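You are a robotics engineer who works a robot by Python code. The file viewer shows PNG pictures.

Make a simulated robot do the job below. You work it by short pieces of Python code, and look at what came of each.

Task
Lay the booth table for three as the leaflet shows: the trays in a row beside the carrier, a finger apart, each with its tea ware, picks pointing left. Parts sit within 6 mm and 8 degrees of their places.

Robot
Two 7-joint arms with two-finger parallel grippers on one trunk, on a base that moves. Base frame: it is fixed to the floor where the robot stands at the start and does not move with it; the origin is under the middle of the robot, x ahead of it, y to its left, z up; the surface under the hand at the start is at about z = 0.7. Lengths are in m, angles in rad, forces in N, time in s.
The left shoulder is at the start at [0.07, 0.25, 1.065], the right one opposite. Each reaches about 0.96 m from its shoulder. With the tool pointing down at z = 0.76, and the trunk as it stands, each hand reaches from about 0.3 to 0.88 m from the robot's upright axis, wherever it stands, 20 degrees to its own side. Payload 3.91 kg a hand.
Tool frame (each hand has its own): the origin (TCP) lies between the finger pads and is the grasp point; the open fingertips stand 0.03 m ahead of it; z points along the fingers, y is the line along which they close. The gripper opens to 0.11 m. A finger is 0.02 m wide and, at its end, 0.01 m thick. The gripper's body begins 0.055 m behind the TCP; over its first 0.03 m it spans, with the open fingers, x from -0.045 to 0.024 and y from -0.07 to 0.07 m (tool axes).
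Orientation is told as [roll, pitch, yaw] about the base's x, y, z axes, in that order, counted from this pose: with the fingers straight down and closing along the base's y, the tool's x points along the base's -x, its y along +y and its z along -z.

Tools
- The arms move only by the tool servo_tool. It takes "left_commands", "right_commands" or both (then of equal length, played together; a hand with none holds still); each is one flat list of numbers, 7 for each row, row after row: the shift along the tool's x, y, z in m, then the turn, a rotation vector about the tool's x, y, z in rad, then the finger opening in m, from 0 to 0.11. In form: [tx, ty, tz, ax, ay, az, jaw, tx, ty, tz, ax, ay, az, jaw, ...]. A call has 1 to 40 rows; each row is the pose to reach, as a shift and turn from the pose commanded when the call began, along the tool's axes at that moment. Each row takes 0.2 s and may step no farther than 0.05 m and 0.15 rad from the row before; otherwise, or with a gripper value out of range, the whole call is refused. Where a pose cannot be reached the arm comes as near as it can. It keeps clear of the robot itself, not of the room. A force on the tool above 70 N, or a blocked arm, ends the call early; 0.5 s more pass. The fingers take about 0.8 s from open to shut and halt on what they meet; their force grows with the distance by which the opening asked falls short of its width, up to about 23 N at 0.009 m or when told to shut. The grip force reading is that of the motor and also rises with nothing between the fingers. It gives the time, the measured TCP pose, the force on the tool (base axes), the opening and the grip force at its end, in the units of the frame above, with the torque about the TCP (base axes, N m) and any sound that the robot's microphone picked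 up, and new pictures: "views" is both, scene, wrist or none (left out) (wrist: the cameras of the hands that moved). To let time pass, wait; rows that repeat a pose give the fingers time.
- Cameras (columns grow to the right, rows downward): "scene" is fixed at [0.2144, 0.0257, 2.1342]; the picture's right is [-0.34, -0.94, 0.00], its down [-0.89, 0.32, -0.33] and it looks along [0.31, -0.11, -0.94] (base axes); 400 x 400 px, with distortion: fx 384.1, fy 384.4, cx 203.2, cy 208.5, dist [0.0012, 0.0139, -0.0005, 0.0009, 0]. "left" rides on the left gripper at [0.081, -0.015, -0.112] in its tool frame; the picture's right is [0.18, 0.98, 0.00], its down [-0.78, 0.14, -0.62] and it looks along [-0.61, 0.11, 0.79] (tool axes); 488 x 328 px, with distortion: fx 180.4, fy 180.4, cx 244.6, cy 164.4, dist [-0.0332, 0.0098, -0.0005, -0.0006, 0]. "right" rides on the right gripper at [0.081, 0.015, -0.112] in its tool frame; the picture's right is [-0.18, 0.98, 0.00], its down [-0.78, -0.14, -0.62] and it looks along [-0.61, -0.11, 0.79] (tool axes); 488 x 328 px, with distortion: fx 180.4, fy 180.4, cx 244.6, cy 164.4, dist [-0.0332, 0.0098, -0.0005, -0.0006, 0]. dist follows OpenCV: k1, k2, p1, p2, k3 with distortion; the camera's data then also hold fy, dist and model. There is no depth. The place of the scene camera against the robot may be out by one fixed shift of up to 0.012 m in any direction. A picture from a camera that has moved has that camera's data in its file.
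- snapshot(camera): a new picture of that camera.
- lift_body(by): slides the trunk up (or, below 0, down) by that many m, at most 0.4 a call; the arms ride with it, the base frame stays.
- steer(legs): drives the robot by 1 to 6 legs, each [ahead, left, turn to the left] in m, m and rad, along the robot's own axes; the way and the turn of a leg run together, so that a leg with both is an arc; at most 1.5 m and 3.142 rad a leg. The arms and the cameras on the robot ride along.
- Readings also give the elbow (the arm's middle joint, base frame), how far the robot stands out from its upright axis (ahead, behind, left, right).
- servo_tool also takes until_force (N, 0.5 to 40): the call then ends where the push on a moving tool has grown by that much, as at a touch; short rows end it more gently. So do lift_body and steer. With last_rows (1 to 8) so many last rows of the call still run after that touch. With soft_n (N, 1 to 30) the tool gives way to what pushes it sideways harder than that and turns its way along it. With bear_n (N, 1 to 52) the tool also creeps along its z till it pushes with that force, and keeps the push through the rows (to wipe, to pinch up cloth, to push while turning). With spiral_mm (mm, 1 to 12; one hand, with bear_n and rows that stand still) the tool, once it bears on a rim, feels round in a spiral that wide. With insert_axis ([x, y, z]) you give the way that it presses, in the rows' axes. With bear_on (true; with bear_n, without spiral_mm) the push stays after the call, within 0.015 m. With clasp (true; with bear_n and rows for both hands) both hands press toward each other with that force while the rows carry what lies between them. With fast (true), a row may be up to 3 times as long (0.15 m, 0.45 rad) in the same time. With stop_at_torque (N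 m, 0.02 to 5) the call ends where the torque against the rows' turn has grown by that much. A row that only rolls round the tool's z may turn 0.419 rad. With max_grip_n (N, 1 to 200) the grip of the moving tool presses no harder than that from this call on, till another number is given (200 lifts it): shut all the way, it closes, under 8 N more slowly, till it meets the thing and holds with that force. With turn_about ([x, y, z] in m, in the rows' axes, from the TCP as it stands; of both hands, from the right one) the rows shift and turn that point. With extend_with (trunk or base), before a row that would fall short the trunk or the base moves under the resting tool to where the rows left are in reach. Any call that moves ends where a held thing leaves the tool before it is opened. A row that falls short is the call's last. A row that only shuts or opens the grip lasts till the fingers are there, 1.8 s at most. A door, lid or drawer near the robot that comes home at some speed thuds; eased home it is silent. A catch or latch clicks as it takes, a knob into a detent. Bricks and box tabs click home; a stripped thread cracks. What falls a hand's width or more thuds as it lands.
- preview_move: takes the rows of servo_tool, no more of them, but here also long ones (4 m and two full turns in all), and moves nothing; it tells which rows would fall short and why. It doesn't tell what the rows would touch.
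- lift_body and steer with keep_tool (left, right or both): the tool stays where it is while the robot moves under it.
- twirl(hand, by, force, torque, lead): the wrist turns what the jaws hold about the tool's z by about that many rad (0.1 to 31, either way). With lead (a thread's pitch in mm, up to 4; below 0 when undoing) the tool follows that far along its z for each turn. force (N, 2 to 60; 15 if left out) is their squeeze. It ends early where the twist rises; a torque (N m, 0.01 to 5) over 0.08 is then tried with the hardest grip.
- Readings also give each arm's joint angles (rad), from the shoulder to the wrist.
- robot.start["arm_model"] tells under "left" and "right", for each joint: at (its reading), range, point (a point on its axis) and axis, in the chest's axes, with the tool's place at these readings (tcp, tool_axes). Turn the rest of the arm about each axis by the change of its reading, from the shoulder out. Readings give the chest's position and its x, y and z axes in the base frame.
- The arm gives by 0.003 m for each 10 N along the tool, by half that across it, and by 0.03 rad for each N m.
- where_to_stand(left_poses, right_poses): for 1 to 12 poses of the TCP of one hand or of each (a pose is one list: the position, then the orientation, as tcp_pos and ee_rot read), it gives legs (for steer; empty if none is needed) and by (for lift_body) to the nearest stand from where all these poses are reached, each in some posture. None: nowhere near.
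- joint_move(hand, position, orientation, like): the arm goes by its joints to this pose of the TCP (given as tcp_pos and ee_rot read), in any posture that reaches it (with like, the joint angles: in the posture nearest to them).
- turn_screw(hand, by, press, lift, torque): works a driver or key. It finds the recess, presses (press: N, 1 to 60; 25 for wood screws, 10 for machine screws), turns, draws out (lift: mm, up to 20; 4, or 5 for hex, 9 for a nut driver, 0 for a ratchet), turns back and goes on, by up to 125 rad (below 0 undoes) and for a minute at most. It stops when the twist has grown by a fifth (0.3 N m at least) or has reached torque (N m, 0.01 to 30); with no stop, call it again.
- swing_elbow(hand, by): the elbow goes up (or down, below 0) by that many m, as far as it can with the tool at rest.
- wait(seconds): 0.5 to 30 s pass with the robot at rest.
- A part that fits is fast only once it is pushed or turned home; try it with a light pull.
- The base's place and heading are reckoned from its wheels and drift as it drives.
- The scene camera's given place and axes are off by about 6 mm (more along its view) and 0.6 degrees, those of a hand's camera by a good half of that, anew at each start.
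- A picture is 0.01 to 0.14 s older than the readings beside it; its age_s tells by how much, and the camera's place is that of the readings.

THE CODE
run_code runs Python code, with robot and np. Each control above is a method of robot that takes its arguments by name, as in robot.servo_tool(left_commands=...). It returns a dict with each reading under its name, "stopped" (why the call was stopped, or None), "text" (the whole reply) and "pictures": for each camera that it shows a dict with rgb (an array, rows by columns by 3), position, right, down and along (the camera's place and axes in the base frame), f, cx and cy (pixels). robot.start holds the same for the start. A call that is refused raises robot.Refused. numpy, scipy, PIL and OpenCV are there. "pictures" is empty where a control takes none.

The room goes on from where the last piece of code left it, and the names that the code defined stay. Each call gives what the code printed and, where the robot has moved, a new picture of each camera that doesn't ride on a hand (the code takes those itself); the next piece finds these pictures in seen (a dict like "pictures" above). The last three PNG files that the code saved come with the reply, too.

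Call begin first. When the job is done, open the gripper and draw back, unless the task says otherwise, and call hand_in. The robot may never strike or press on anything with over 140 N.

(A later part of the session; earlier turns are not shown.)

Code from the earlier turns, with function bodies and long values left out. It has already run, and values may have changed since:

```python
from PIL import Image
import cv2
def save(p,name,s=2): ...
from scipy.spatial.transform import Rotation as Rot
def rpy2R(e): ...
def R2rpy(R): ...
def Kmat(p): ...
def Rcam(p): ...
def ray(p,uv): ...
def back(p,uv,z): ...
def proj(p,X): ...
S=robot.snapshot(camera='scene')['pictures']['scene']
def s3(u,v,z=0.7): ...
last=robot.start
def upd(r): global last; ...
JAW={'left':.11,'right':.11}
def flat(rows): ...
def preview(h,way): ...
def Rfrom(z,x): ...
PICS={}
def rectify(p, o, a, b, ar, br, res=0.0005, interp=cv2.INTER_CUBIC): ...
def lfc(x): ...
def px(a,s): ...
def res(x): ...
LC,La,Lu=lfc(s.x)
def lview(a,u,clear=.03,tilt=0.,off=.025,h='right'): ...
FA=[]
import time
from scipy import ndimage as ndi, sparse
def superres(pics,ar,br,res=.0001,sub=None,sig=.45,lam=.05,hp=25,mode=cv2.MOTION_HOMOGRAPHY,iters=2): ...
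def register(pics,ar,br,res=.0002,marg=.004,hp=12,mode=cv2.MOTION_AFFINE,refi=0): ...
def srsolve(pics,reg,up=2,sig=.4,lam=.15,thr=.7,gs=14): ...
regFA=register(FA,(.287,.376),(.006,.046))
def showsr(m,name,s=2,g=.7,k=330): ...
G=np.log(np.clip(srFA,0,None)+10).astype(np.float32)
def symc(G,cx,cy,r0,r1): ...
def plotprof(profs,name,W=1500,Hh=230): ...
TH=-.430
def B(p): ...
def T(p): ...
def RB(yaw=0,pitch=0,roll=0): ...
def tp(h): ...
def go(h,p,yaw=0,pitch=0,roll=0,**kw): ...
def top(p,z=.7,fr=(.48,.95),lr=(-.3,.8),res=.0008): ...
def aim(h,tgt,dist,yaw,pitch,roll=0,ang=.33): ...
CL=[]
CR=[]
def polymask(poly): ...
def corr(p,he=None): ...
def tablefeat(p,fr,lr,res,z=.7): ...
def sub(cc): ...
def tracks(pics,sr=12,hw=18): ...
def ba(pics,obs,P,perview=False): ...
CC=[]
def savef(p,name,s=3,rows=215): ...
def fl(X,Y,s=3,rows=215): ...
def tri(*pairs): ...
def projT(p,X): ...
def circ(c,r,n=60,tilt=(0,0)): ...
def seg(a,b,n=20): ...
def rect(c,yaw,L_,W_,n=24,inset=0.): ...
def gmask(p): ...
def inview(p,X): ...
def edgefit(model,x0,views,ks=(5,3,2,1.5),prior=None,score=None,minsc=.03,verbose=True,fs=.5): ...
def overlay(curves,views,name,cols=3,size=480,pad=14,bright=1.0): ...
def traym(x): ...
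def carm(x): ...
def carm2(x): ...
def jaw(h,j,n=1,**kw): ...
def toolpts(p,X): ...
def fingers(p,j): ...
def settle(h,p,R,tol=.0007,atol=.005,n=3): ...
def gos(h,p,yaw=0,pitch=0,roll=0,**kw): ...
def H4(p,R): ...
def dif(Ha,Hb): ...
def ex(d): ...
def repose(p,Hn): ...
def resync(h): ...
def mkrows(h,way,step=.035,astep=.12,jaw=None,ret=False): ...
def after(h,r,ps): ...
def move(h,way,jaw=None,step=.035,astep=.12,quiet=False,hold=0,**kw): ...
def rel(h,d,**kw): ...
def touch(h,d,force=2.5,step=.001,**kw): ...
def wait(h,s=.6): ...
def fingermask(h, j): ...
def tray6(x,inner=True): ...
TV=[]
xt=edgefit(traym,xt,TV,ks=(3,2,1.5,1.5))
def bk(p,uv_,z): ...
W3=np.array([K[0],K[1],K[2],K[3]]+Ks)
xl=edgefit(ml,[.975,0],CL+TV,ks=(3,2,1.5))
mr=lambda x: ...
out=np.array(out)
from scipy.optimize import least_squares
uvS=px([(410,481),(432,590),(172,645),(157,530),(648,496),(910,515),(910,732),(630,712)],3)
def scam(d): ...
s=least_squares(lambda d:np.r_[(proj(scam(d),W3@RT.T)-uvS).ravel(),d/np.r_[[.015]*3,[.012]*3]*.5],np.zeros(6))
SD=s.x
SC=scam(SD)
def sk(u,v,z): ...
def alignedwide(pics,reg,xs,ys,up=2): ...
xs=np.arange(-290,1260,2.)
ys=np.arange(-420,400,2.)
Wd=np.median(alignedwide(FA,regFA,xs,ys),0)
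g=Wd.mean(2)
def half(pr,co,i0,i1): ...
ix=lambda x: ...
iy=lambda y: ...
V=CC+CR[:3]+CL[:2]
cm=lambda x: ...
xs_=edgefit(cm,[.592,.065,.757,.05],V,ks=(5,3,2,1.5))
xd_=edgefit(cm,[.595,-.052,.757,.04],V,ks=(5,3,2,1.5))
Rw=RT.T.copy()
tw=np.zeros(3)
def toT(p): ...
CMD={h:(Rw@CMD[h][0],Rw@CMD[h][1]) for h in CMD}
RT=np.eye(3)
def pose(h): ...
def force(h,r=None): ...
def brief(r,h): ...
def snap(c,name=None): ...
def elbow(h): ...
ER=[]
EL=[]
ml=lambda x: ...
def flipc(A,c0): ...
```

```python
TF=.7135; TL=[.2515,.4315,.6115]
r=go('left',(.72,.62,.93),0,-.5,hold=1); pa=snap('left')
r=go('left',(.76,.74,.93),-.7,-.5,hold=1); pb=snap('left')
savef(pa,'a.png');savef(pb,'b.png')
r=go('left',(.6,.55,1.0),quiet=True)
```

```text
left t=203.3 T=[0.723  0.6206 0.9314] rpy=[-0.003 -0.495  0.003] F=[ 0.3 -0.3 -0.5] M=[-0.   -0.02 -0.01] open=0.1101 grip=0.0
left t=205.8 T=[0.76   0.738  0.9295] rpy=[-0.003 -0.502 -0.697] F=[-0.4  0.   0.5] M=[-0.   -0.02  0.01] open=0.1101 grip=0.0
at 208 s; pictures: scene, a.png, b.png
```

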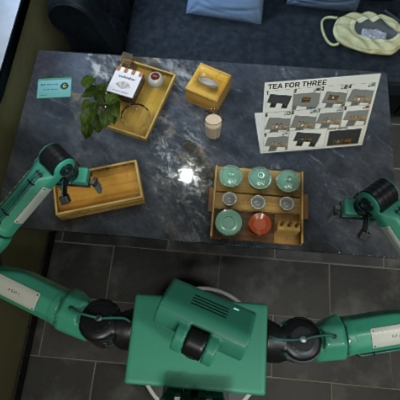

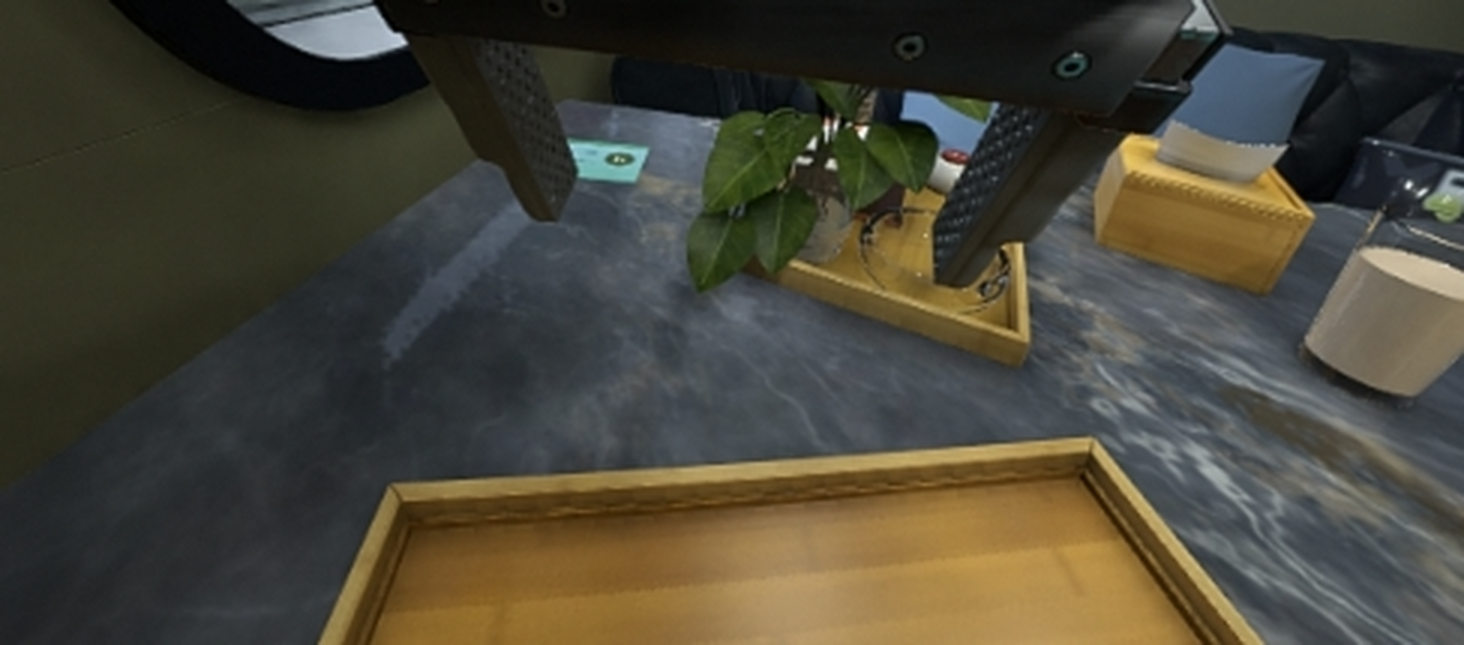

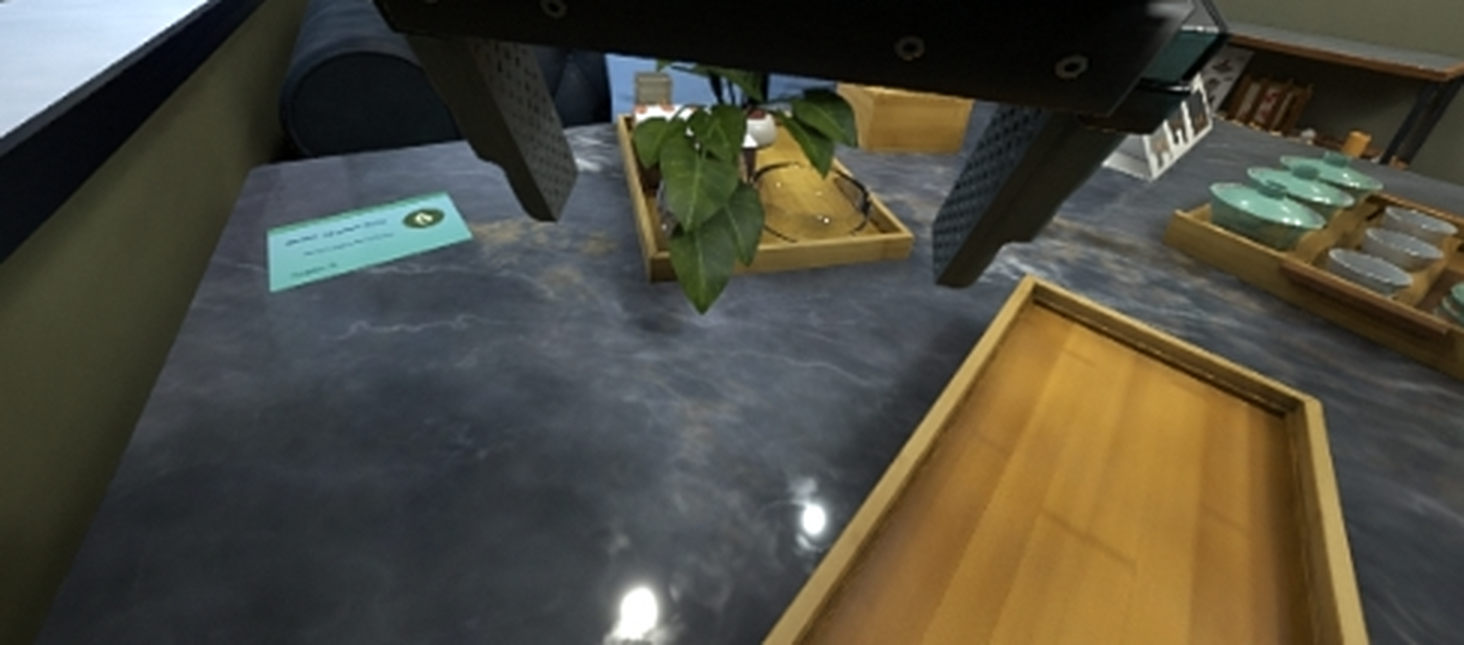

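```python
for n,a,b in (('low leaf',(700,292),(702,314)),('leaf2',(776,278),(748,267)),('leaf3',(706,212),(688,230)),('leaf4',(853,212),(824,177)),('leaf5',(917,192),(857,146)),('cond corner',(1030,345),(914,235))):
    print(n,tri((pa,fl(*a)),(pb,fl(*b))))
# marble map: per-view aligned average of the high-passed table texture
MFR,MLR,MRES=(.525,1.0),(.13,.97),.001
def tfeat(p,fr=MFR,lr=MLR,res=MRES,z=.6995):
    q=corr(p); im=top(q,z,fr,lr,res).astype(np.float32)
    mk=dict(q); mk['rgb']=gmask(p); m=top(mk,z,fr,lr,res)>250
    m&=~(cv2.dilate((im.min(2)>190).astype(np.uint8),np.ones((25,25),np.uint8))>0)
    col=((im[...,0]>im[...,2]*1.9+8)|(im[...,1]>np.maximum(im[...,0],im[...,2])*1.2+4)); col=cv2.morphologyEx(col.astype(np.uint8),cv2.MORPH_OPEN,np.ones((7,7),np.uint8))
    m&=~(cv2.dilate(col,np.ones((13,13),np.uint8))>0)
    g=np.log(im.mean(2)+15); w=m.astype(np.float32)
    g=cv2.GaussianBlur(g,(0,0),1.3)-cv2.GaussianBlur(g*w,(0,0),8)/(cv2.GaussianBlur(w,(0,0),8)+1e-4)
    return (g*w).astype(np.float32),m
def match(g,m,MAP,MM,sr=10,hw=18,thr=.65):
    H,W=g.shape; A=[];Bp=[]
    for y in range(hw+sr,H-hw-sr,20):
        for x in range(hw+sr,W-hw-sr,20):
            if not(m[y-hw:y+hw+1,x-hw:x+hw+1].all() and MM[y-hw:y+hw+1,x-hw:x+hw+1].all()): continue
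            s_=sub(cv2.matchTemplate(MAP[y-hw-sr:y+hw+sr+1,x-hw-sr:x+hw+sr+1],g[y-hw:y+hw+1,x-hw:x+hw+1],cv2.TM_CCOEFF_NORMED))
            if s_ and s_[2]>thr:
                A.append([MFR[1]-(y+.5)*MRES,MLR[1]-(x+.5)*MRES]);Bp.append([MFR[1]-(y+s_[1]-sr+.5)*MRES,MLR[1]-(x+s_[0]-sr+.5)*MRES])
    return np.array(A).reshape(-1,2),np.array(Bp).reshape(-1,2)
def refine(p,MAP,MM,sr=8,verbose=False):
    # small pose correction of a hand picture against the marble map; returns a corrected copy
    g,m=tfeat(p); A,Bp=match(g,m,MAP,MM,sr)
    if len(A)<8: 
        if verbose: print('refine: few',len(A))
        return p
    u=projT(p,np.c_[A,np.full(len(A),.6995)]); X=np.c_[Bp,np.full(len(A),.6995)]; H0=H4(p['tcp'],p['Rt'])
    s=least_squares(lambda d:np.r_[(projT(repose(p,H0@ex(d)),X)-u).ravel(),d/np.r_[[.0006]*3,[.0015]*3]*.6],np.zeros(6),x_scale=.001,loss='soft_l1',f_scale=.4)
    if verbose: print('refine n',len(A),'shift mm',(np.median(Bp-A,0)*1000).round(1),(s.x*1000).round(1),'res',np.median(abs(s.fun[:-6])).round(2))
    return repose(p,H0@ex(s.x))
def mkmap(pics):
    F=[tfeat(p) for p in pics]; n=sum(m.astype(float) for g,m in F); return (sum(g for g,m in F)/np.maximum(n,1)).astype(np.float32),n>=2
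MP=CL+CR[2:]+TV+EL
t0=time.time()
MAP,MM=mkmap(MP); MP2=[refine(p,MAP,MM) for p in MP]; MAP,MM=mkmap(MP2); print(time.time()-t0)
Image.fromarray(np.clip(128+MAP*700,0,255).astype(np.uint8)).resize((1260,712)).save('a.png')
for p in MP[::4]: refine(p,MAP,MM,verbose=True)
```

```text
low leaf [0.9061 0.6601 0.7368]
leaf2 [0.931  0.6075 0.7426]
leaf3 [0.927  0.6636 0.792 ]
leaf4 [0.9109 0.5649 0.8202]
leaf5 [0.9222 0.5261 0.8348]
cond corner [0.929  0.4193 0.7237]
27.298576831817627
refine n 302 shift mm [-1.1 -0.6] [ 0.5 -0.2 -0.4  1.   2.1  0.1] res 0.07
refine n 205 shift mm [-0.1  0.5] [0.5 0.1 0.1 0.5 0.3 1.3] res 0.06
refine n 304 shift mm [0.4 0. ] [-0.4 -0.5 -1.1 -0.2  0.8 -0.6] res 0.09
refine n 314 shift mm [-0.   0.1] [-0.9  0.4  0.4  0.7  2.5  1.3] res 0.08
refine n 200 shift mm [-0.9  0.8] [ 0.5  0.4  0.  -2.9 -1.2 -0.2] res 0.05
refine n 323 shift mm [-0.7 -0.2] [ 2.4 -0.1 -0.   0.3 -4.5 -1.3] res 0.06
refine n 293 shift mm [ 0.2 -1. ] [-0.7 -0.2 -1.4  0.9  2.7  1.9] res 0.06
refine n 227 shift mm [ 0.5 -1.2] [-0.5 -0.2 -0.1  2.2 -0.4  0.2] res 0.09
at 208 s; pictures: a.png
```

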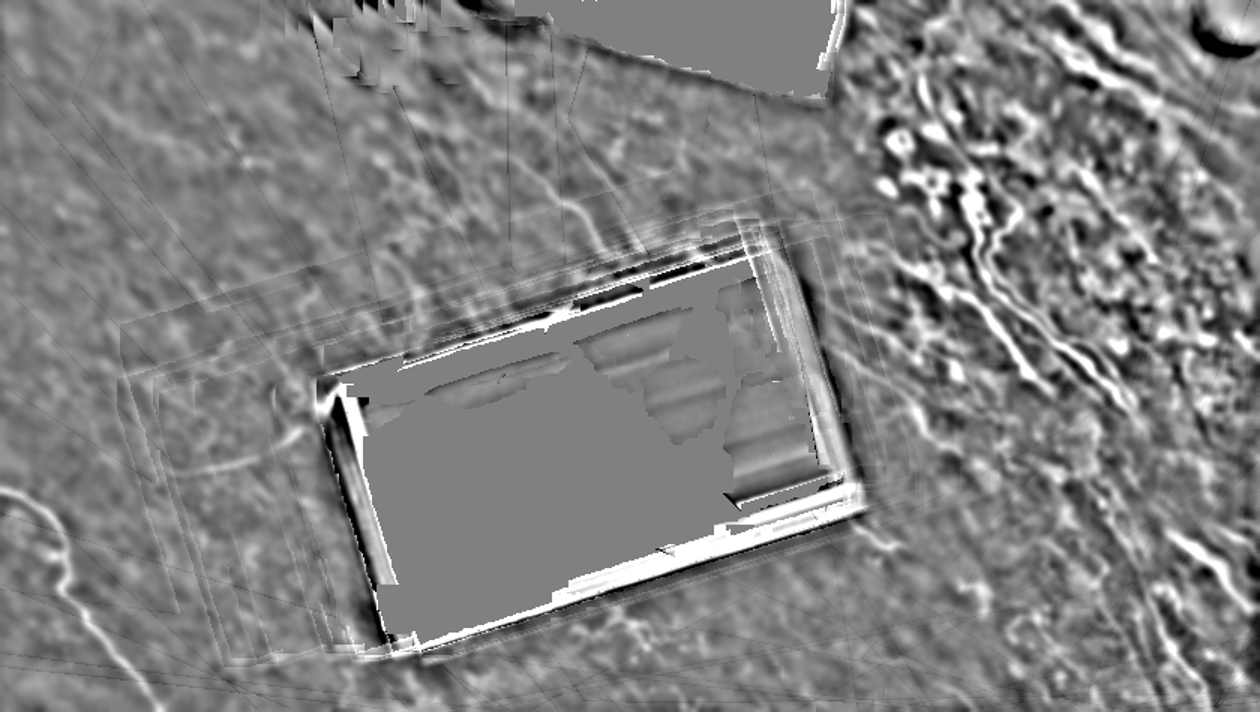

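```python
r=go('left',(.66,.38,1.0),0,0); print(elbow('left'),r['stands out'])
r=go('right',(.60,-.15,1.0),0,0); print(elbow('right'),r['stands out'],r['robot x, y, heading'])
def drive(legs):
    r=upd(robot.steer(legs=legs)); 
    for h in('left','right'): resync(h); brief(r,h)
    b=r['robot x, y, heading']; print('base',Rw@np.array([b[0],b[1],0])+tw,b[2]-TH,r['stands out'],r['trunk travel left (down, up)']); return r
r=drive([[.07,.14,0]]); print(elbow('left'))
```

```text
left t=210.2 T=[0.6597 0.3784 1.0001] rpy=[ 0.002 -0.001  0.001] F=[-0.3  0.2 -0.6] M=[-0.01 -0.02 -0.05] open=0.1101 grip=0.0
[0.4639 0.6692 1.0599] [0.595, 0.29, 0.62, 0.718]
right t=211.9 T=[ 0.5963 -0.151   0.9991] rpy=[-0.004  0.002  0.004] F=[0.8 0.  0.6] M=[-0.03  0.02  0.  ] open=0.1099 grip=0.1
[ 0.4131 -0.454   1.0809] [0.594, 0.29, 0.62, 0.664] [0.1633, 0.0682, -0.43]
left t=213.7 T=[0.7318 0.5231 0.9978] rpy=[ 0.    -0.001  0.001] F=[ 0.7  0.4 -0.1] M=[-0.01 -0.02  0.01] open=0.1101 grip=0.1
right t=213.7 T=[ 0.6704 -0.0069  1.0009] rpy=[0.001 0.    0.002] F=[-0.   0.1 -0.3] M=[ 0.03 -0.03  0.01] open=0.1099 grip=0.1
base [0.1943 0.2722 0.    ] 0.0040000000000000036 [0.596, 0.29, 0.621, 0.664] [-0.525, 0.415]
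[0.5349 0.8117 1.0601]
at 214 s; pictures: scene
```

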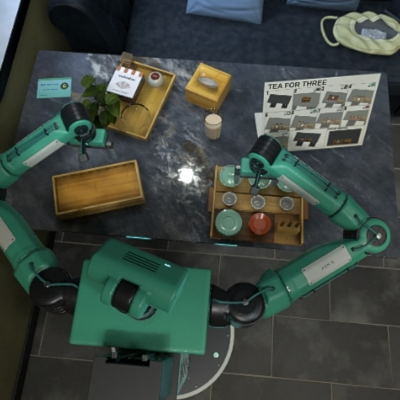

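```python
def reloc(pics,sr=14,apply=True):
    global Rw,tw
    AA=[];BB=[];ww=[]
    for p in pics:
        g,m=tfeat(p); A,Bp=match(g,m,MAP,MM,sr); 
        if len(A)<6: continue
        print(p['hand'],len(A),(np.median(Bp-A,0)*1000).round(1),end=' | '); AA.append(A);BB.append(Bp); ww.append(np.full(len(A),1/np.sqrt(len(A))))
    A=np.vstack(AA);Bp=np.vstack(BB);w=np.concatenate(ww); w/=w.mean(); c=np.array([.7,.4])
    def f(x): 
        R=np.array([[np.cos(x[2]),-np.sin(x[2])],[np.sin(x[2]),np.cos(x[2])]]); return (((A-c)@R.T+c+x[:2]-Bp)*w[:,None]).ravel()*1000
    s=least_squares(f,np.zeros(3),loss='soft_l1',f_scale=1,x_scale=.001); print('\ndrift',s.x,'res',np.median(abs(s.fun)))
    if apply:
        D=Rot.from_euler('z',s.x[2]).as_matrix(); c3=np.r_[c,0]; t=c3-D@c3+np.r_[s.x[:2],0]
        Rw=D@Rw; tw=D@tw+t
        for h in CMD: CMD[h]=(D@CMD[h][0]+t,D@CMD[h][1])
        return [repose(p,H4(t,D)@H4(p['tcp'],p['Rt'])) for p in pics]
RV=[]
for a in [((.72,.32,.7),.38,0,.1,0),((.72,.36,.7),.36,-.5,.1,0),((.72,.50,.7),.38,-.3,.1,0),((.72,.58,.7),.38,0,.1,0)]:
    r=move('left',[aim('left',*a)],hold=1,quiet=True); RV.append(snap('left')); print(elbow('left'),r['stands out'])
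for a in [((.72,.20,.7),.38,0,.1,0),((.72,.25,.7),.36,.5,.1,0),((.72,.28,.7),.36,-.4,.1,0),((.72,.28,.7),.34,-1.,.1,0)]:
    r=move('right',[aim('right',*a)],hold=1,quiet=True); RV.append(snap('right'))
RV=reloc(RV)
RV=[refine(p,MAP,MM,verbose=True) for p in RV]
tray4=lambda x:rect(x[:3],x[3],.3305,.1606,30)
xt=edgefit(tray4,xt[:4],RV,ks=(3,2,1.5))
```

```text
[0.6251 0.6755 1.0284] [0.578, 0.29, 0.476, 0.665]
[0.6097 0.7159 1.0639] [0.593, 0.29, 0.516, 0.665]
[0.525  0.8206 1.0715] [0.591, 0.29, 0.627, 0.664]
[0.4698 0.8592 1.0686] [0.59, 0.29, 0.668, 0.664]
left 276 [-0.7 -0.5] | left 192 [ 1.2 -2.1] | left 259 [-0.7 -0.6] | left 263 [ 0.3 -1.3] | right 128 [-0.5  0.9] | right 208 [-1.3 -2.4] | right 139 [-0.8  0.2] | right 151 [-0.7 -0.3] | 
drift [-0.0005 -0.0007  0.0002] res 0.6261636065968319
refine n 285 shift mm [-0.2  0.3] [ 0.3  0.2 -0.3 -0.5  0.5  1.5] res 0.08
refine n 195 shift mm [ 1.7 -1.2] [-2.3  0.   0.3  1.2 -0.1 -0.8] res 0.05
refine n 273 shift mm [-0.1  0.2] [-0.2  0.3 -0.3  0.5  1.4 -1.1] res 0.07
refine n 274 shift mm [ 0.8 -0.7] [-0.9 -0.3 -0.3  0.6  0.8  0. ] res 0.06
refine n 134 shift mm [-0.   1.5] [-0.   1.4  0.5 -0.6 -0.4 -0.3] res 0.08
refine n 224 shift mm [-0.9 -1.8] [ 1.7 -1.2  0.6  0.2 -1.3 -1.3] res 0.09
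refine n 162 shift mm [-0.2  1. ] [ 0.6  0.4  0.1 -1.3 -0.2 -2.8] res 0.07
refine n 156 shift mm [-0.2  0.4] [ 0.5  0.1  0.1  0.2 -0.2 -1.5] res 0.09
fit [ 0.6898  0.5721  0.765  -1.2732] n 537 med 0.13
at 229 s; pictures: scene
```

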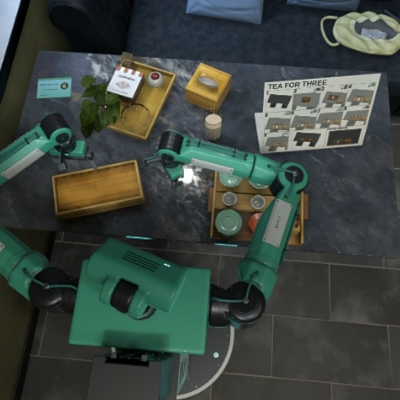

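```python
DG=.10
def grips(c,psi,z,d=None):
    d=DG if d is None else d
    a=np.array([np.cos(psi),np.sin(psi),0]);n=np.array([-a[1],a[0],0]);c=np.array([c[0],c[1],z])
    return {'left':(c-d*a+.0747*n,RB(psi)),'right':(c+d*a-.0747*n,RB(psi))}
def rows2(seq,jaws=None):
    out={};ps={}
    for h in('left','right'):
        p0,Ra=CMD[h]; j=JAW[h]
        out[h]=[list(Ra.T@(s_[h][0]-p0))+list(Rot.from_matrix(Ra.T@s_[h][1]).as_rotvec())+[j if jaws is None else jaws[i]] for i,s_ in enumerate(seq)]
        ps[h]=[CMD[h]]+[s_[h] for s_ in seq]
    return out,ps
def lin2(a,b,step=.03,astep=.1):
    n=1
    for h in a: n=max(n,int(np.ceil(np.linalg.norm(b[h][0]-a[h][0])/step)),int(np.ceil(np.linalg.norm(Rot.from_matrix(a[h][1].T@b[h][1]).as_rotvec())/astep)))
    return [{h:(a[h][0]+(b[h][0]-a[h][0])*i/n,a[h][1]@Rot.from_rotvec(Rot.from_matrix(a[h][1].T@b[h][1]).as_rotvec()*i/n).as_matrix()) for h in a} for i in range(1,n+1)]
def move2(seq,jaws=None,quiet=False,blend=True,**kw):
    out,ps=rows2(seq,jaws); assert len(seq)<=40,len(seq)
    r=upd(robot.servo_tool(left_commands=flat(out['left']),right_commands=flat(out['right']),**kw))
    for h in out:
        if jaws is not None: JAW[h]=jaws[-1]
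        if blend or r.get('stopped') or 'out of reach' in r['text']: after(h,r,ps[h])
        else: CMD[h]=ps[h][-1]
        if not quiet or r.get('stopped') or 'out of reach' in r['text']: brief(r,h)
    return r
def prev2(seq):
    out,_=rows2(seq); return robot.preview_move(left_commands=flat(out['left']),right_commands=flat(out['right']))['text']
def traypath(s0,s1,n,d=None):
    out=[]
    for i in range(1,n+1):
        t=i/n; t=t*t*(3-2*t)*.6+.4*t; s_=np.array(s0)+(np.array(s1)-np.array(s0))*t; out.append(grips(s_[:2],s_[2],s_[3],d))
    return out
s0=[xt[0],xt[1],xt[3],.84]
g0=grips(s0[:2],s0[2],.87); print(g0['left'][0],g0['right'][0])
seq=lin2(dict(CMD),g0,.08,.25)+[grips(s0[:2],s0[2],.78)]+traypath([xt[0],xt[1],xt[3],.81],[.70,.42,0,.81],7)+traypath([.70,.42,0,.81],[TF,TL[0],0,.81],3)+[grips((TF,TL[0]),0,.737)]
print(len(seq),prev2(seq))
seq=lin2(dict(CMD),g0,.08,.25)+[grips(s0[:2],s0[2],.737)]+traypath([xt[0],xt[1],xt[3],.76],[TF,TL[2],0,.76],7)+[grips((TF,TL[2]),0,.737)]
print(len(seq),prev2(seq))
```

```text
[0.7319 0.6896 0.87  ] [0.6477 0.4546 0.87  ]
18 every row is in reach
15 right hand would fall short: row 13, 14, 15 (row 13: joint 2 at its end (1 is at the shoulder); short by 0.006 m and 0.035 rad; no clear posture reaches the last pose from here; it does with the base 0.071 m ahead and 0.071 to the left; it does with the tool turned by [0.471, -0.209, 0.0] rad about the base axes; with extend_with the robot looks for a place from which the rows are in reach)
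at 229 s; pictures: scene
```

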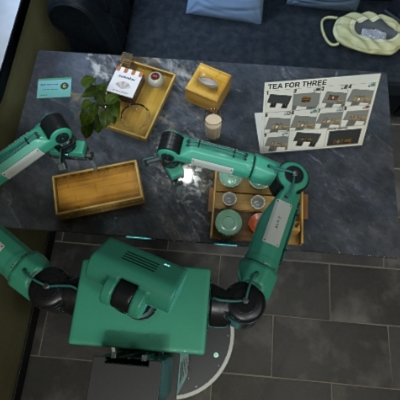

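```python
JAW['left']=JAW['right']=.034
g0=grips(s0[:2],s0[2],.90)
r=move('left',[g0['left']]); print(elbow('left'),r['stands out'])
r=move('right',[g0['right']]); print(elbow('right'))
r=move2(lin2(dict(CMD),grips(s0[:2],s0[2],.805),.02))
print(elbow('left'),r['stands out'],r['left_joint angles'],r['right_joint angles'])
savef(snap('left'),'a.png',2.5); savef(snap('right'),'b.png',2.5)
```

```text
left t=232.3 T=[0.7303 0.6889 0.9008] rpy=[-0.001 -0.003 -1.275] F=[-0.2  0.8 -0.3] M=[-0.01 -0.03  0.01] open=0.0344 grip=0.0
[0.4176 0.8898 1.0716] [0.601, 0.29, 0.694, 0.44]
right t=234.4 T=[0.6464 0.4543 0.8986] rpy=[ 0.    -0.004 -1.273] F=[0.2 0.5 0.2] M=[0.03 0.03 0.  ] open=0.0343 grip=0.1
[0.6599 0.0823 1.0655]
left t=236.2 T=[0.7327 0.6901 0.8044] rpy=[-0.001 -0.002 -1.273] F=[ 0.6 -0.1 -0.2] M=[-0.04 -0.02  0.  ] open=0.0344 grip=0.0
right t=236.2 T=[0.6488 0.4532 0.8055] rpy=[-0.    -0.002 -1.273] F=[-0.9 -0.4 -0.3] M=[ 0.02 -0.01 -0.02] open=0.0343 grip=0.0
[0.4182 0.8874 1.0454] [0.603, 0.29, 0.691, 0.312] [1.309, 1.196, -1.48, 1.817, 1.44, -1.442, -0.654] [1.389, -0.094, -1.618, 1.539, 1.384, -1.536, 2.916]
at 236 s; pictures: scene, a.png, b.png
```

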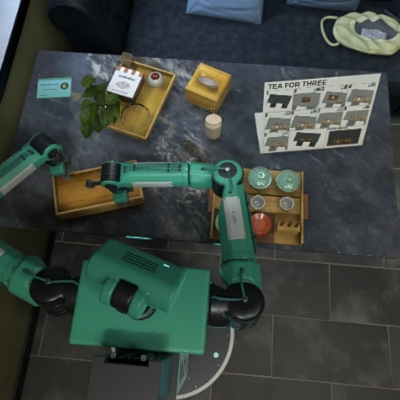

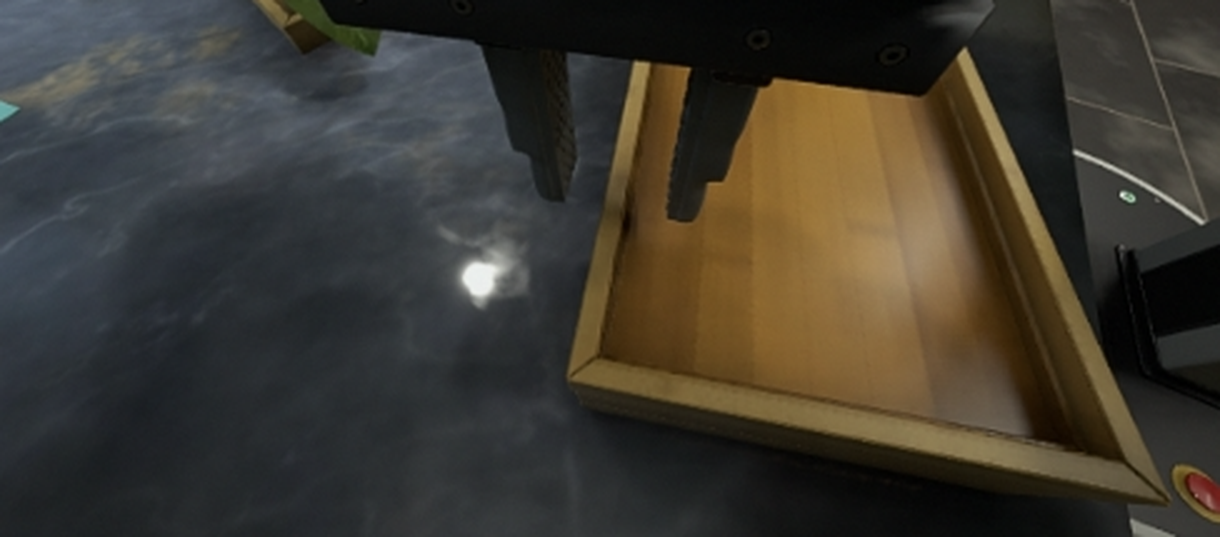

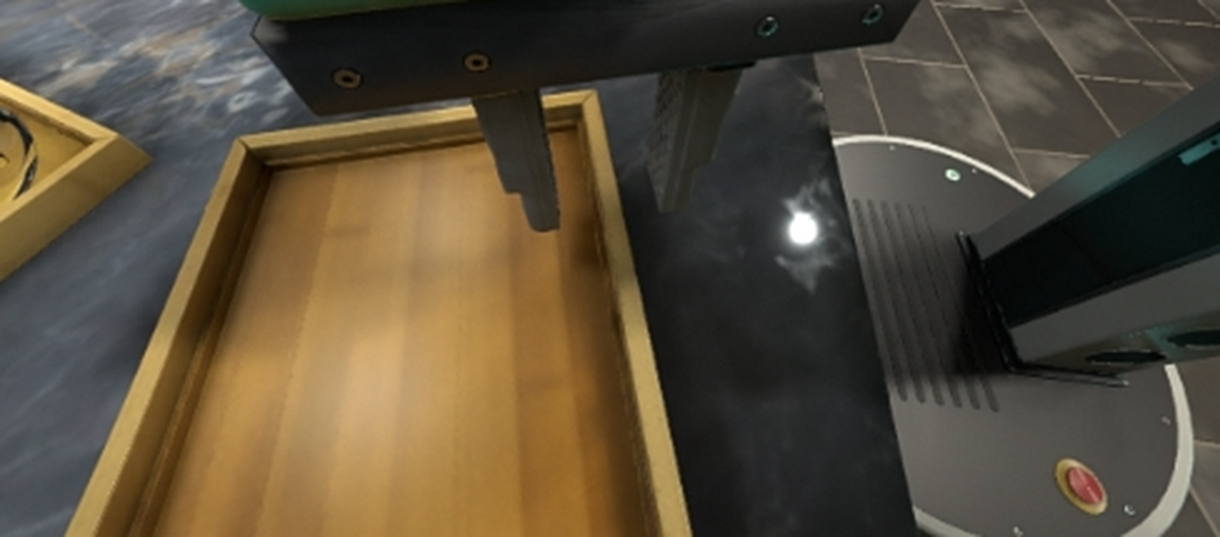

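```python
def hold2(jaws,**kw): return move2([dict(CMD)]*len(jaws),jaws=jaws,blend=False,**kw)
r=move2(lin2(dict(CMD),grips(s0[:2],s0[2],.7815),.002),until_force=3,blend=False)
r=hold2([.026,.018,.014,.011,.008,.004,0,0,0])
gl,gr=snap('left'),snap('right')
r=move2(lin2(dict(CMD),grips(s0[:2],s0[2],.8065),.003),blend=False)
r=upd(robot.wait(seconds=.6)); brief(r,'left');brief(r,'right')
savef(snap('left'),'a.png',2.5); savef(snap('right'),'b.png',2.5)
```

```text
left t=238.9 T=[0.7313 0.6886 0.7822] rpy=[-0.001 -0.003 -1.276] F=[-0.   0.1  0.1] M=[-0.    0.01 -0.01] open=0.0344 grip=0.0
right t=238.9 T=[0.6487 0.454  0.7817] rpy=[-0.    -0.002 -1.273] F=[-0.2  1.4 -0.1] M=[-0.   -0.01  0.03] open=0.0343 grip=0.3
left t=241.7 T=[0.731 0.689 0.782] rpy=[-0.002 -0.004 -1.271] F=[0.3 0.9 0.9] M=[-0.03 -0.    0.11] open=0.0106 grip=13.7
right t=241.7 T=[0.6482 0.4539 0.7819] rpy=[-0.002  0.001 -1.269] F=[0.4 0.4 0.5] M=[ 0.03 -0.03  0.01] open=0.0109 grip=16.2
left t=243.8 T=[0.7309 0.6895 0.8066] rpy=[-0.003 -0.002 -1.269] F=[ 1.3  0.5 -1.8] M=[-0.    0.05  0.15] open=0.0106 grip=14.5
right t=243.8 T=[0.6475 0.4539 0.8069] rpy=[-0.004  0.001 -1.269] F=[-0.8 -0.5 -1.2] M=[-0.05 -0.03  0.08] open=0.0109 grip=16.1
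left t=244.4 T=[0.7309 0.6895 0.8064] rpy=[-0.003 -0.002 -1.269] F=[ 0.3 -0.2 -1.8] M=[0.02 0.03 0.15] open=0.0106 grip=13.4
right t=244.4 T=[0.6474 0.4538 0.8066] rpy=[-0.002  0.001 -1.269] F=[-0.5 -0.6 -2. ] M=[ 0.04 -0.01  0.05] open=0.0109 grip=16.4
at 244 s; pictures: scene, a.png, b.png
```

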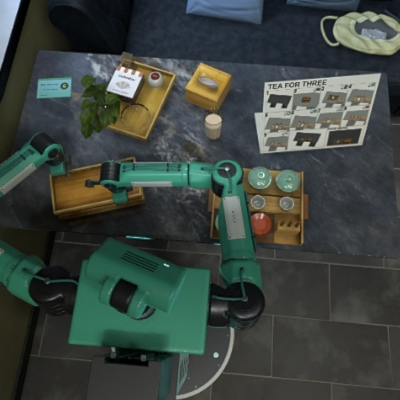

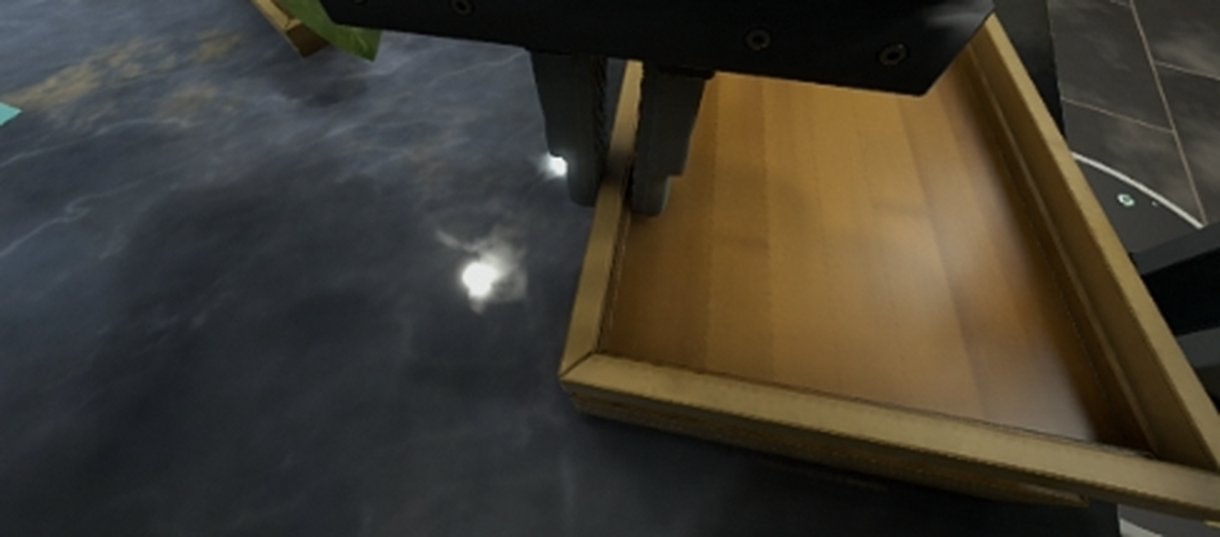

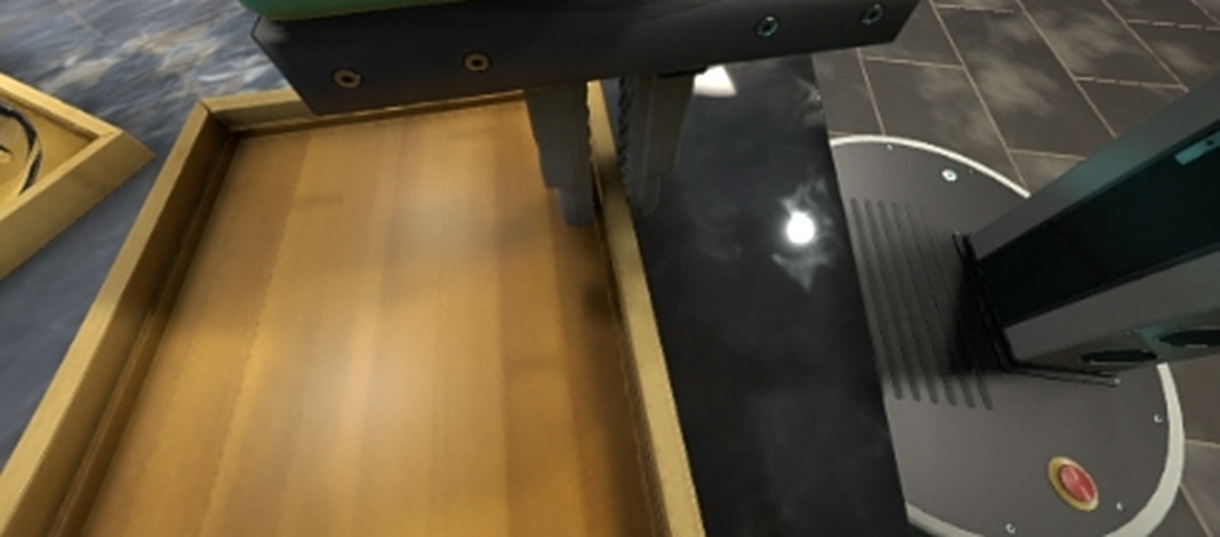

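```python
V=CC+CR[:4]+CL[:2]+RV[4:5]
kn=[tri((CC[4],fl(*a)),(CC[5],fl(*b))) for a,b in(((690,151),(708,200)),((766,173),(757,257)),((865,204),(823,351)))]; print(kn)
cu=[tri((CC[4],fl(*a)),(CC[5],fl(*b))) for a,b in(((624,219),(618,269)),((688,258),(631,346)),((792,309),(671,480)))]; print(cu)
XB=[edgefit(cm,[k[0],k[1],.782,.044],V,ks=(4,3,2,1.5)) for k in kn]
XK=[edgefit(cm,[k[0],k[1],k[2],.011],V,ks=(2,1.5,1.5)) for k in kn]
XC=[edgefit(cm,[k[0],k[1],k[2],.026],V,ks=(3,2,1.5)) for k in cu]
overlay(sum([cm(x) for x in XB+XK+XC],[]),[CC[1],CC[4],CC[5],CR[0],CL[0],CC[3]],'a.png',size=540,pad=5)
```

```text
[array([0.7746, 0.0578, 0.7873]), array([ 0.7792, -0.0479,  0.7848]), array([ 0.7744, -0.1555,  0.7864])]
[array([0.6897, 0.0597, 0.7421]), array([ 0.6854, -0.048 ,  0.7417]), array([ 0.6887, -0.1585,  0.742 ])]
fit [0.7727 0.0606 0.7695 0.0451] n 466 med 0.65
fit [ 0.7756 -0.0494  0.7673  0.0459] n 472 med 0.55
fit [ 0.7735 -0.1558  0.7653  0.0461] n 419 med 0.37
fit [0.7757 0.0627 0.7856 0.01  ] n 448 med 0.41
fit [ 0.7788 -0.0489  0.7833  0.0103] n 493 med 0.26
fit [ 0.774  -0.1559  0.7841  0.0102] n 492 med 0.26
fit [0.6917 0.0626 0.7411 0.0278] n 718 med 0.26
fit [ 0.6871 -0.047   0.7409  0.0276] n 714 med 0.25
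fit [ 0.6903 -0.1566  0.7417  0.0276] n 623 med 0.26
at 244 s; pictures: a.png
```

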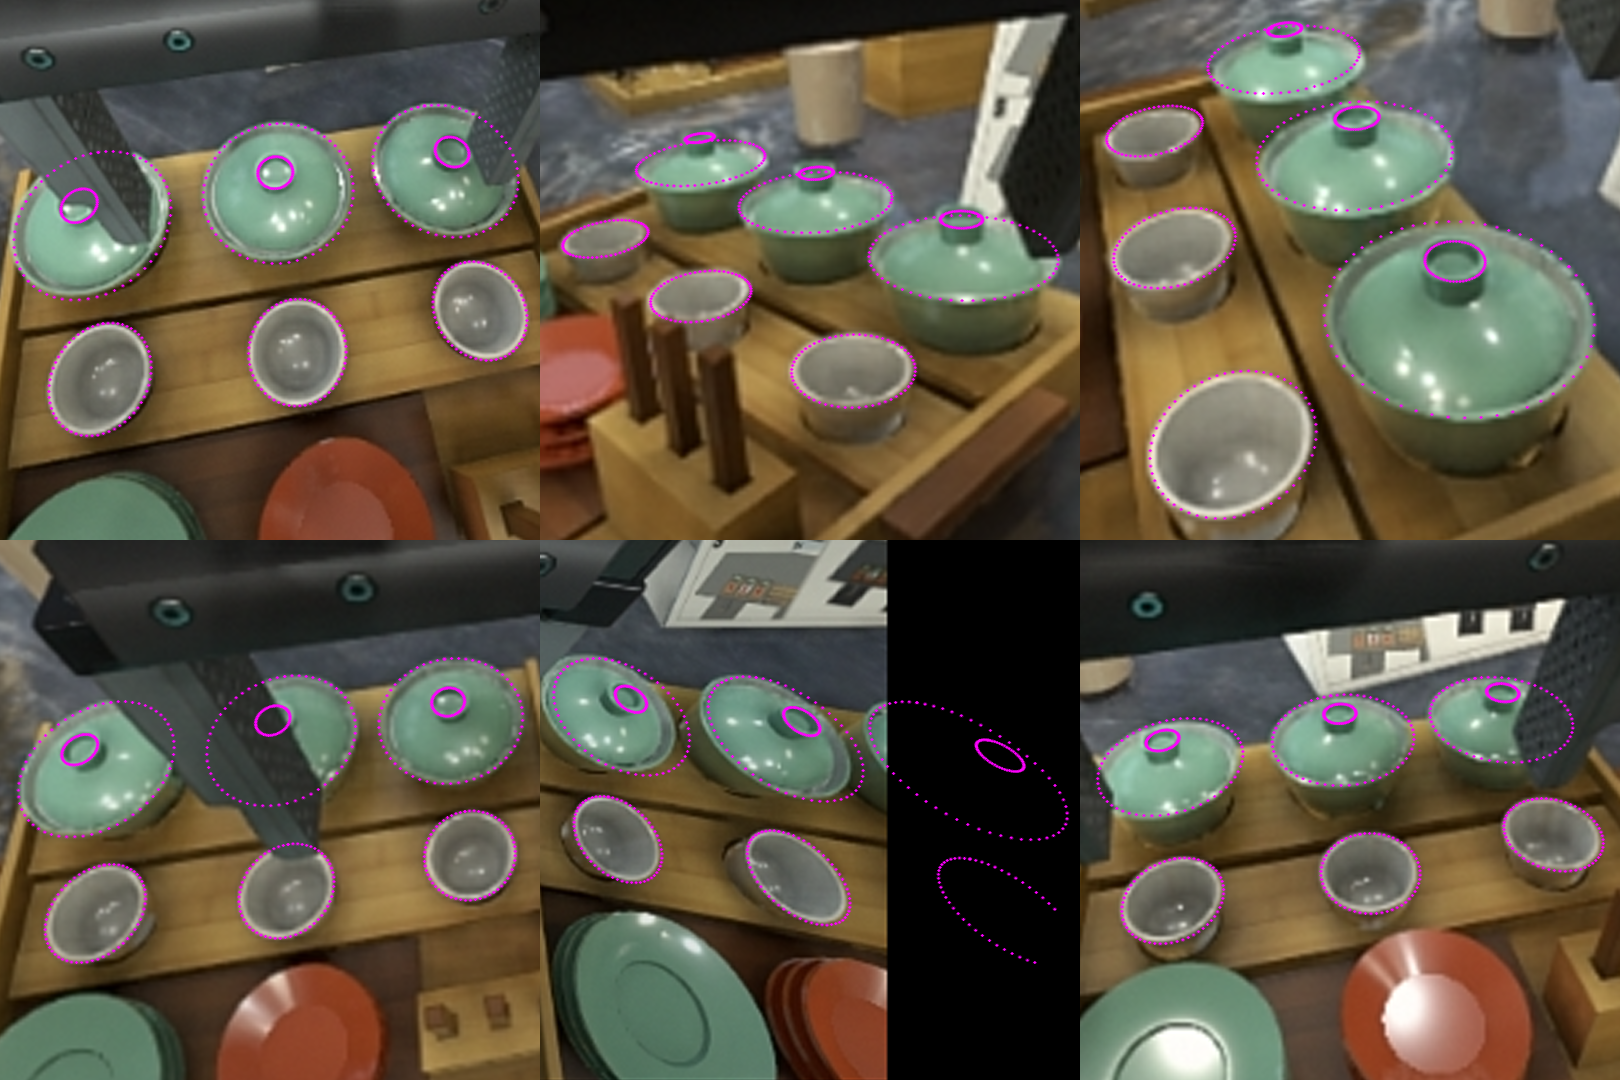

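```python
seq=traypath([xt[0],xt[1],xt[3],.8065],[.70,.42,0,.8065],24)
r=move2(seq,blend=False); print(r['stands out'])
savef(snap('left'),'a.png',2.5)
assert not r['stopped']
r=move2(traypath([.70,.42,0,.8065],[TF,TL[0],0,.8065],9)+traypath([TF,TL[0],0,.8065],[TF,TL[0],0,.750],6),blend=False)
pl_,pr_=snap('left'),snap('right')
savef(pl_,'b.png',2.5); savef(pr_,'c.png',2.5)
```

```text
left t=249.6 T=[0.6001 0.4957 0.807 ] rpy=[-0.001 -0.003 -0.002] F=[ 1.6  1.5 -1.7] M=[ 0.02 -0.01  0.17] open=0.0106 grip=13.7
right t=249.6 T=[0.7997 0.3457 0.8058] rpy=[ 0.006  0.    -0.001] F=[-1.5 -1.7  0.3] M=[0.08 0.13 0.15] open=0.0109 grip=15.7
[0.658, 0.29, 0.647, 0.34]
left t=253.0 T=[0.6135 0.3245 0.749 ] rpy=[-0.001  0.002  0.   ] F=[-2.8  4.1 -2.1] M=[0.04 0.01 0.17] open=0.0106 grip=14.2
right t=253.0 T=[0.8141 0.1764 0.748 ] rpy=[ 0.001 -0.004  0.   ] F=[ 2.  -4.3 -1.4] M=[-0.03 -0.    0.18] open=0.0109 grip=15.8
at 253 s; pictures: scene, a.png, b.png, c.png
```

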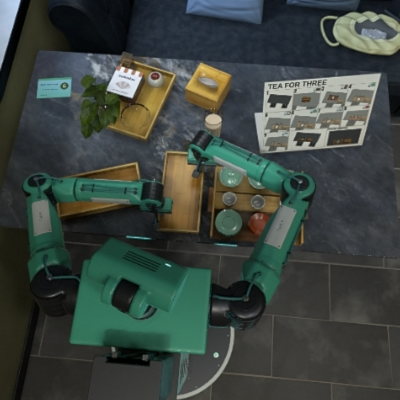

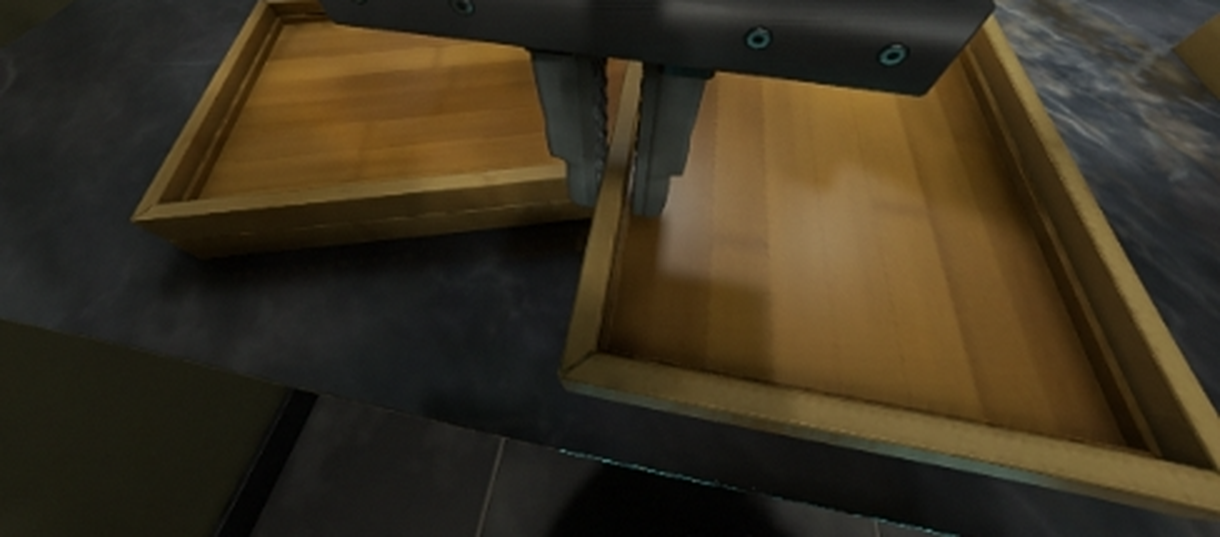

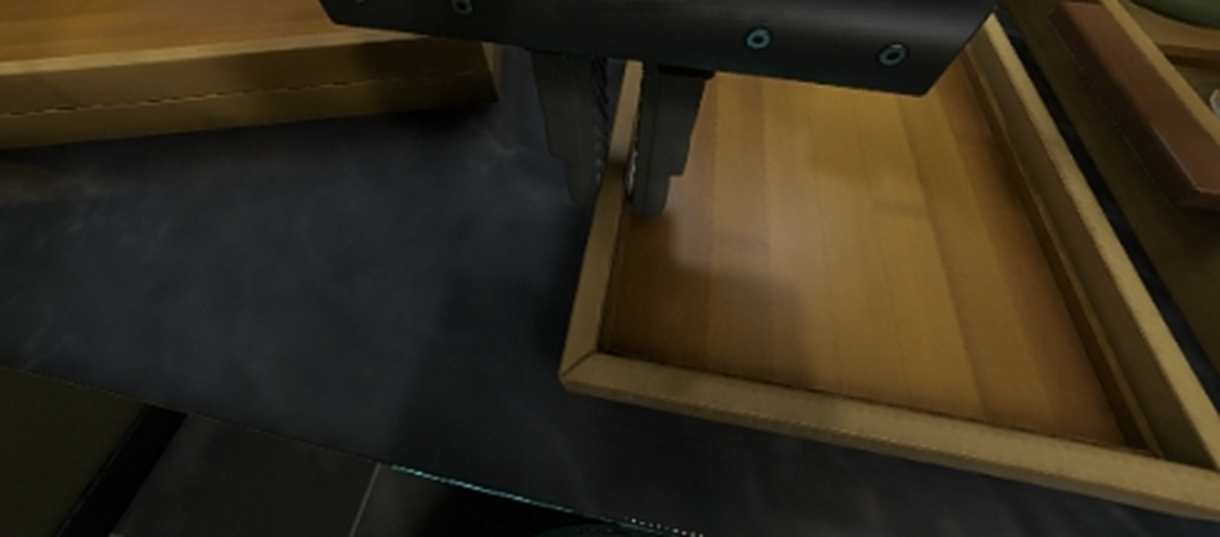

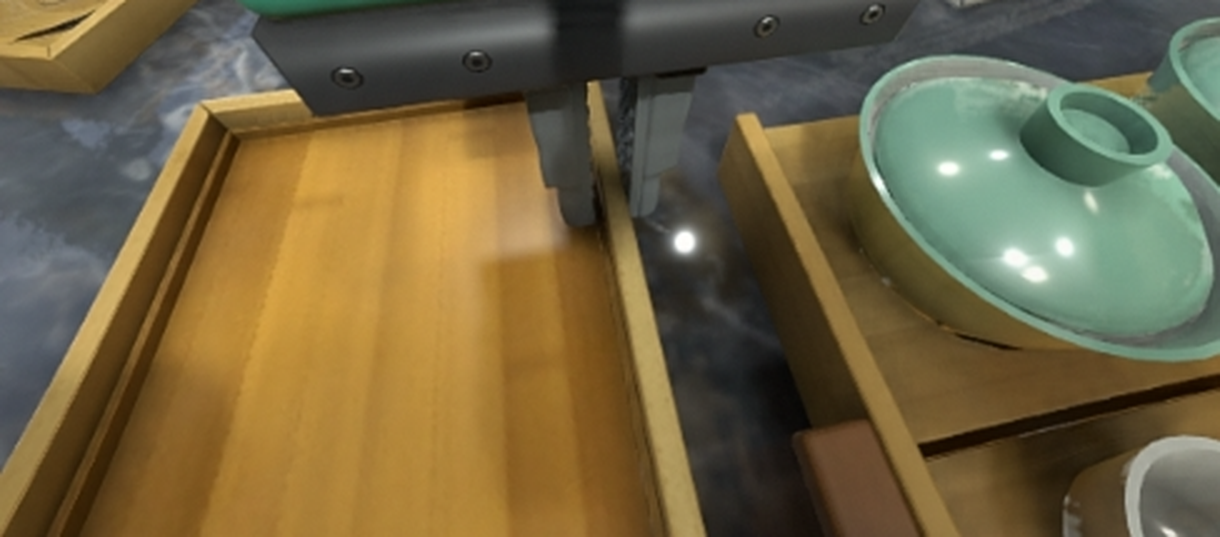

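```python
def shift2(d): return {h:(CMD[h][0]+np.array(d),CMD[h][1]) for h in CMD}
r=move2(lin2(dict(CMD),shift2((-.0005,.0007,-.008)),.002),blend=False)
r=move2(lin2(dict(CMD),shift2((0,0,-.010)),.0007),until_force=3,blend=False)
r=hold2([.012,.016,.020,.024,.024])
r=move2(lin2(dict(CMD),shift2((0,0,.02)),.005)+lin2(shift2((0,0,.02)),shift2((0,0,.15)),.03))
```

```text
left t=254.3 T=[0.6122 0.3245 0.7418] rpy=[-0.003  0.    -0.002] F=[-1.2  1.1 -0.8] M=[-0.05 -0.01  0.1 ] open=0.0106 grip=13.9
right t=254.3 T=[0.8122 0.1758 0.742 ] rpy=[ 0.001 -0.006 -0.002] F=[ 0.4 -1.4 -1.5] M=[-0.04 -0.03  0.11] open=0.0109 grip=16.0
left t=256.4 T=[0.6132 0.3263 0.7374] rpy=[-0.    -0.002 -0.001] F=[-0.1  0.6 -1.5] M=[-0.04  0.01  0.14] open=0.0106 grip=14.3 STOP:stopped in row 8 (right hand): the force on the tool changed by as much as was asked; the comma
right t=256.4 T=[0.812  0.175  0.7388] rpy=[ 0.003 -0.006  0.   ] F=[-0.8 -0.9  0.1] M=[ 0.05 -0.09  0.15] open=0.0109 grip=15.8 STOP:stopped in row 8 (right hand): the force on the tool changed by as much as was asked; the comma
left t=258.6 T=[0.614  0.3276 0.7371] rpy=[-0.002  0.003  0.001] F=[0.  1.4 0.1] M=[ 0.03  0.03 -0.03] open=0.0236 grip=0.0
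right t=258.6 T=[0.8138 0.1777 0.7376] rpy=[0.003 0.002 0.002] F=[-1.  -0.9 -1.2] M=[0.   0.01 0.03] open=0.0239 grip=0.1
left t=261.0 T=[0.6142 0.3264 0.8872] rpy=[-0.004  0.002  0.001] F=[0.3 0.3 0.2] M=[-0.03 -0.    0.01] open=0.0236 grip=0.0
right t=261.0 T=[0.8108 0.1765 0.8893] rpy=[0.005 0.002 0.   ] F=[-0.4 -0.4  0.7] M=[-0.01  0.02  0.01] open=0.0239 grip=0.1
at 261 s; pictures: scene
```

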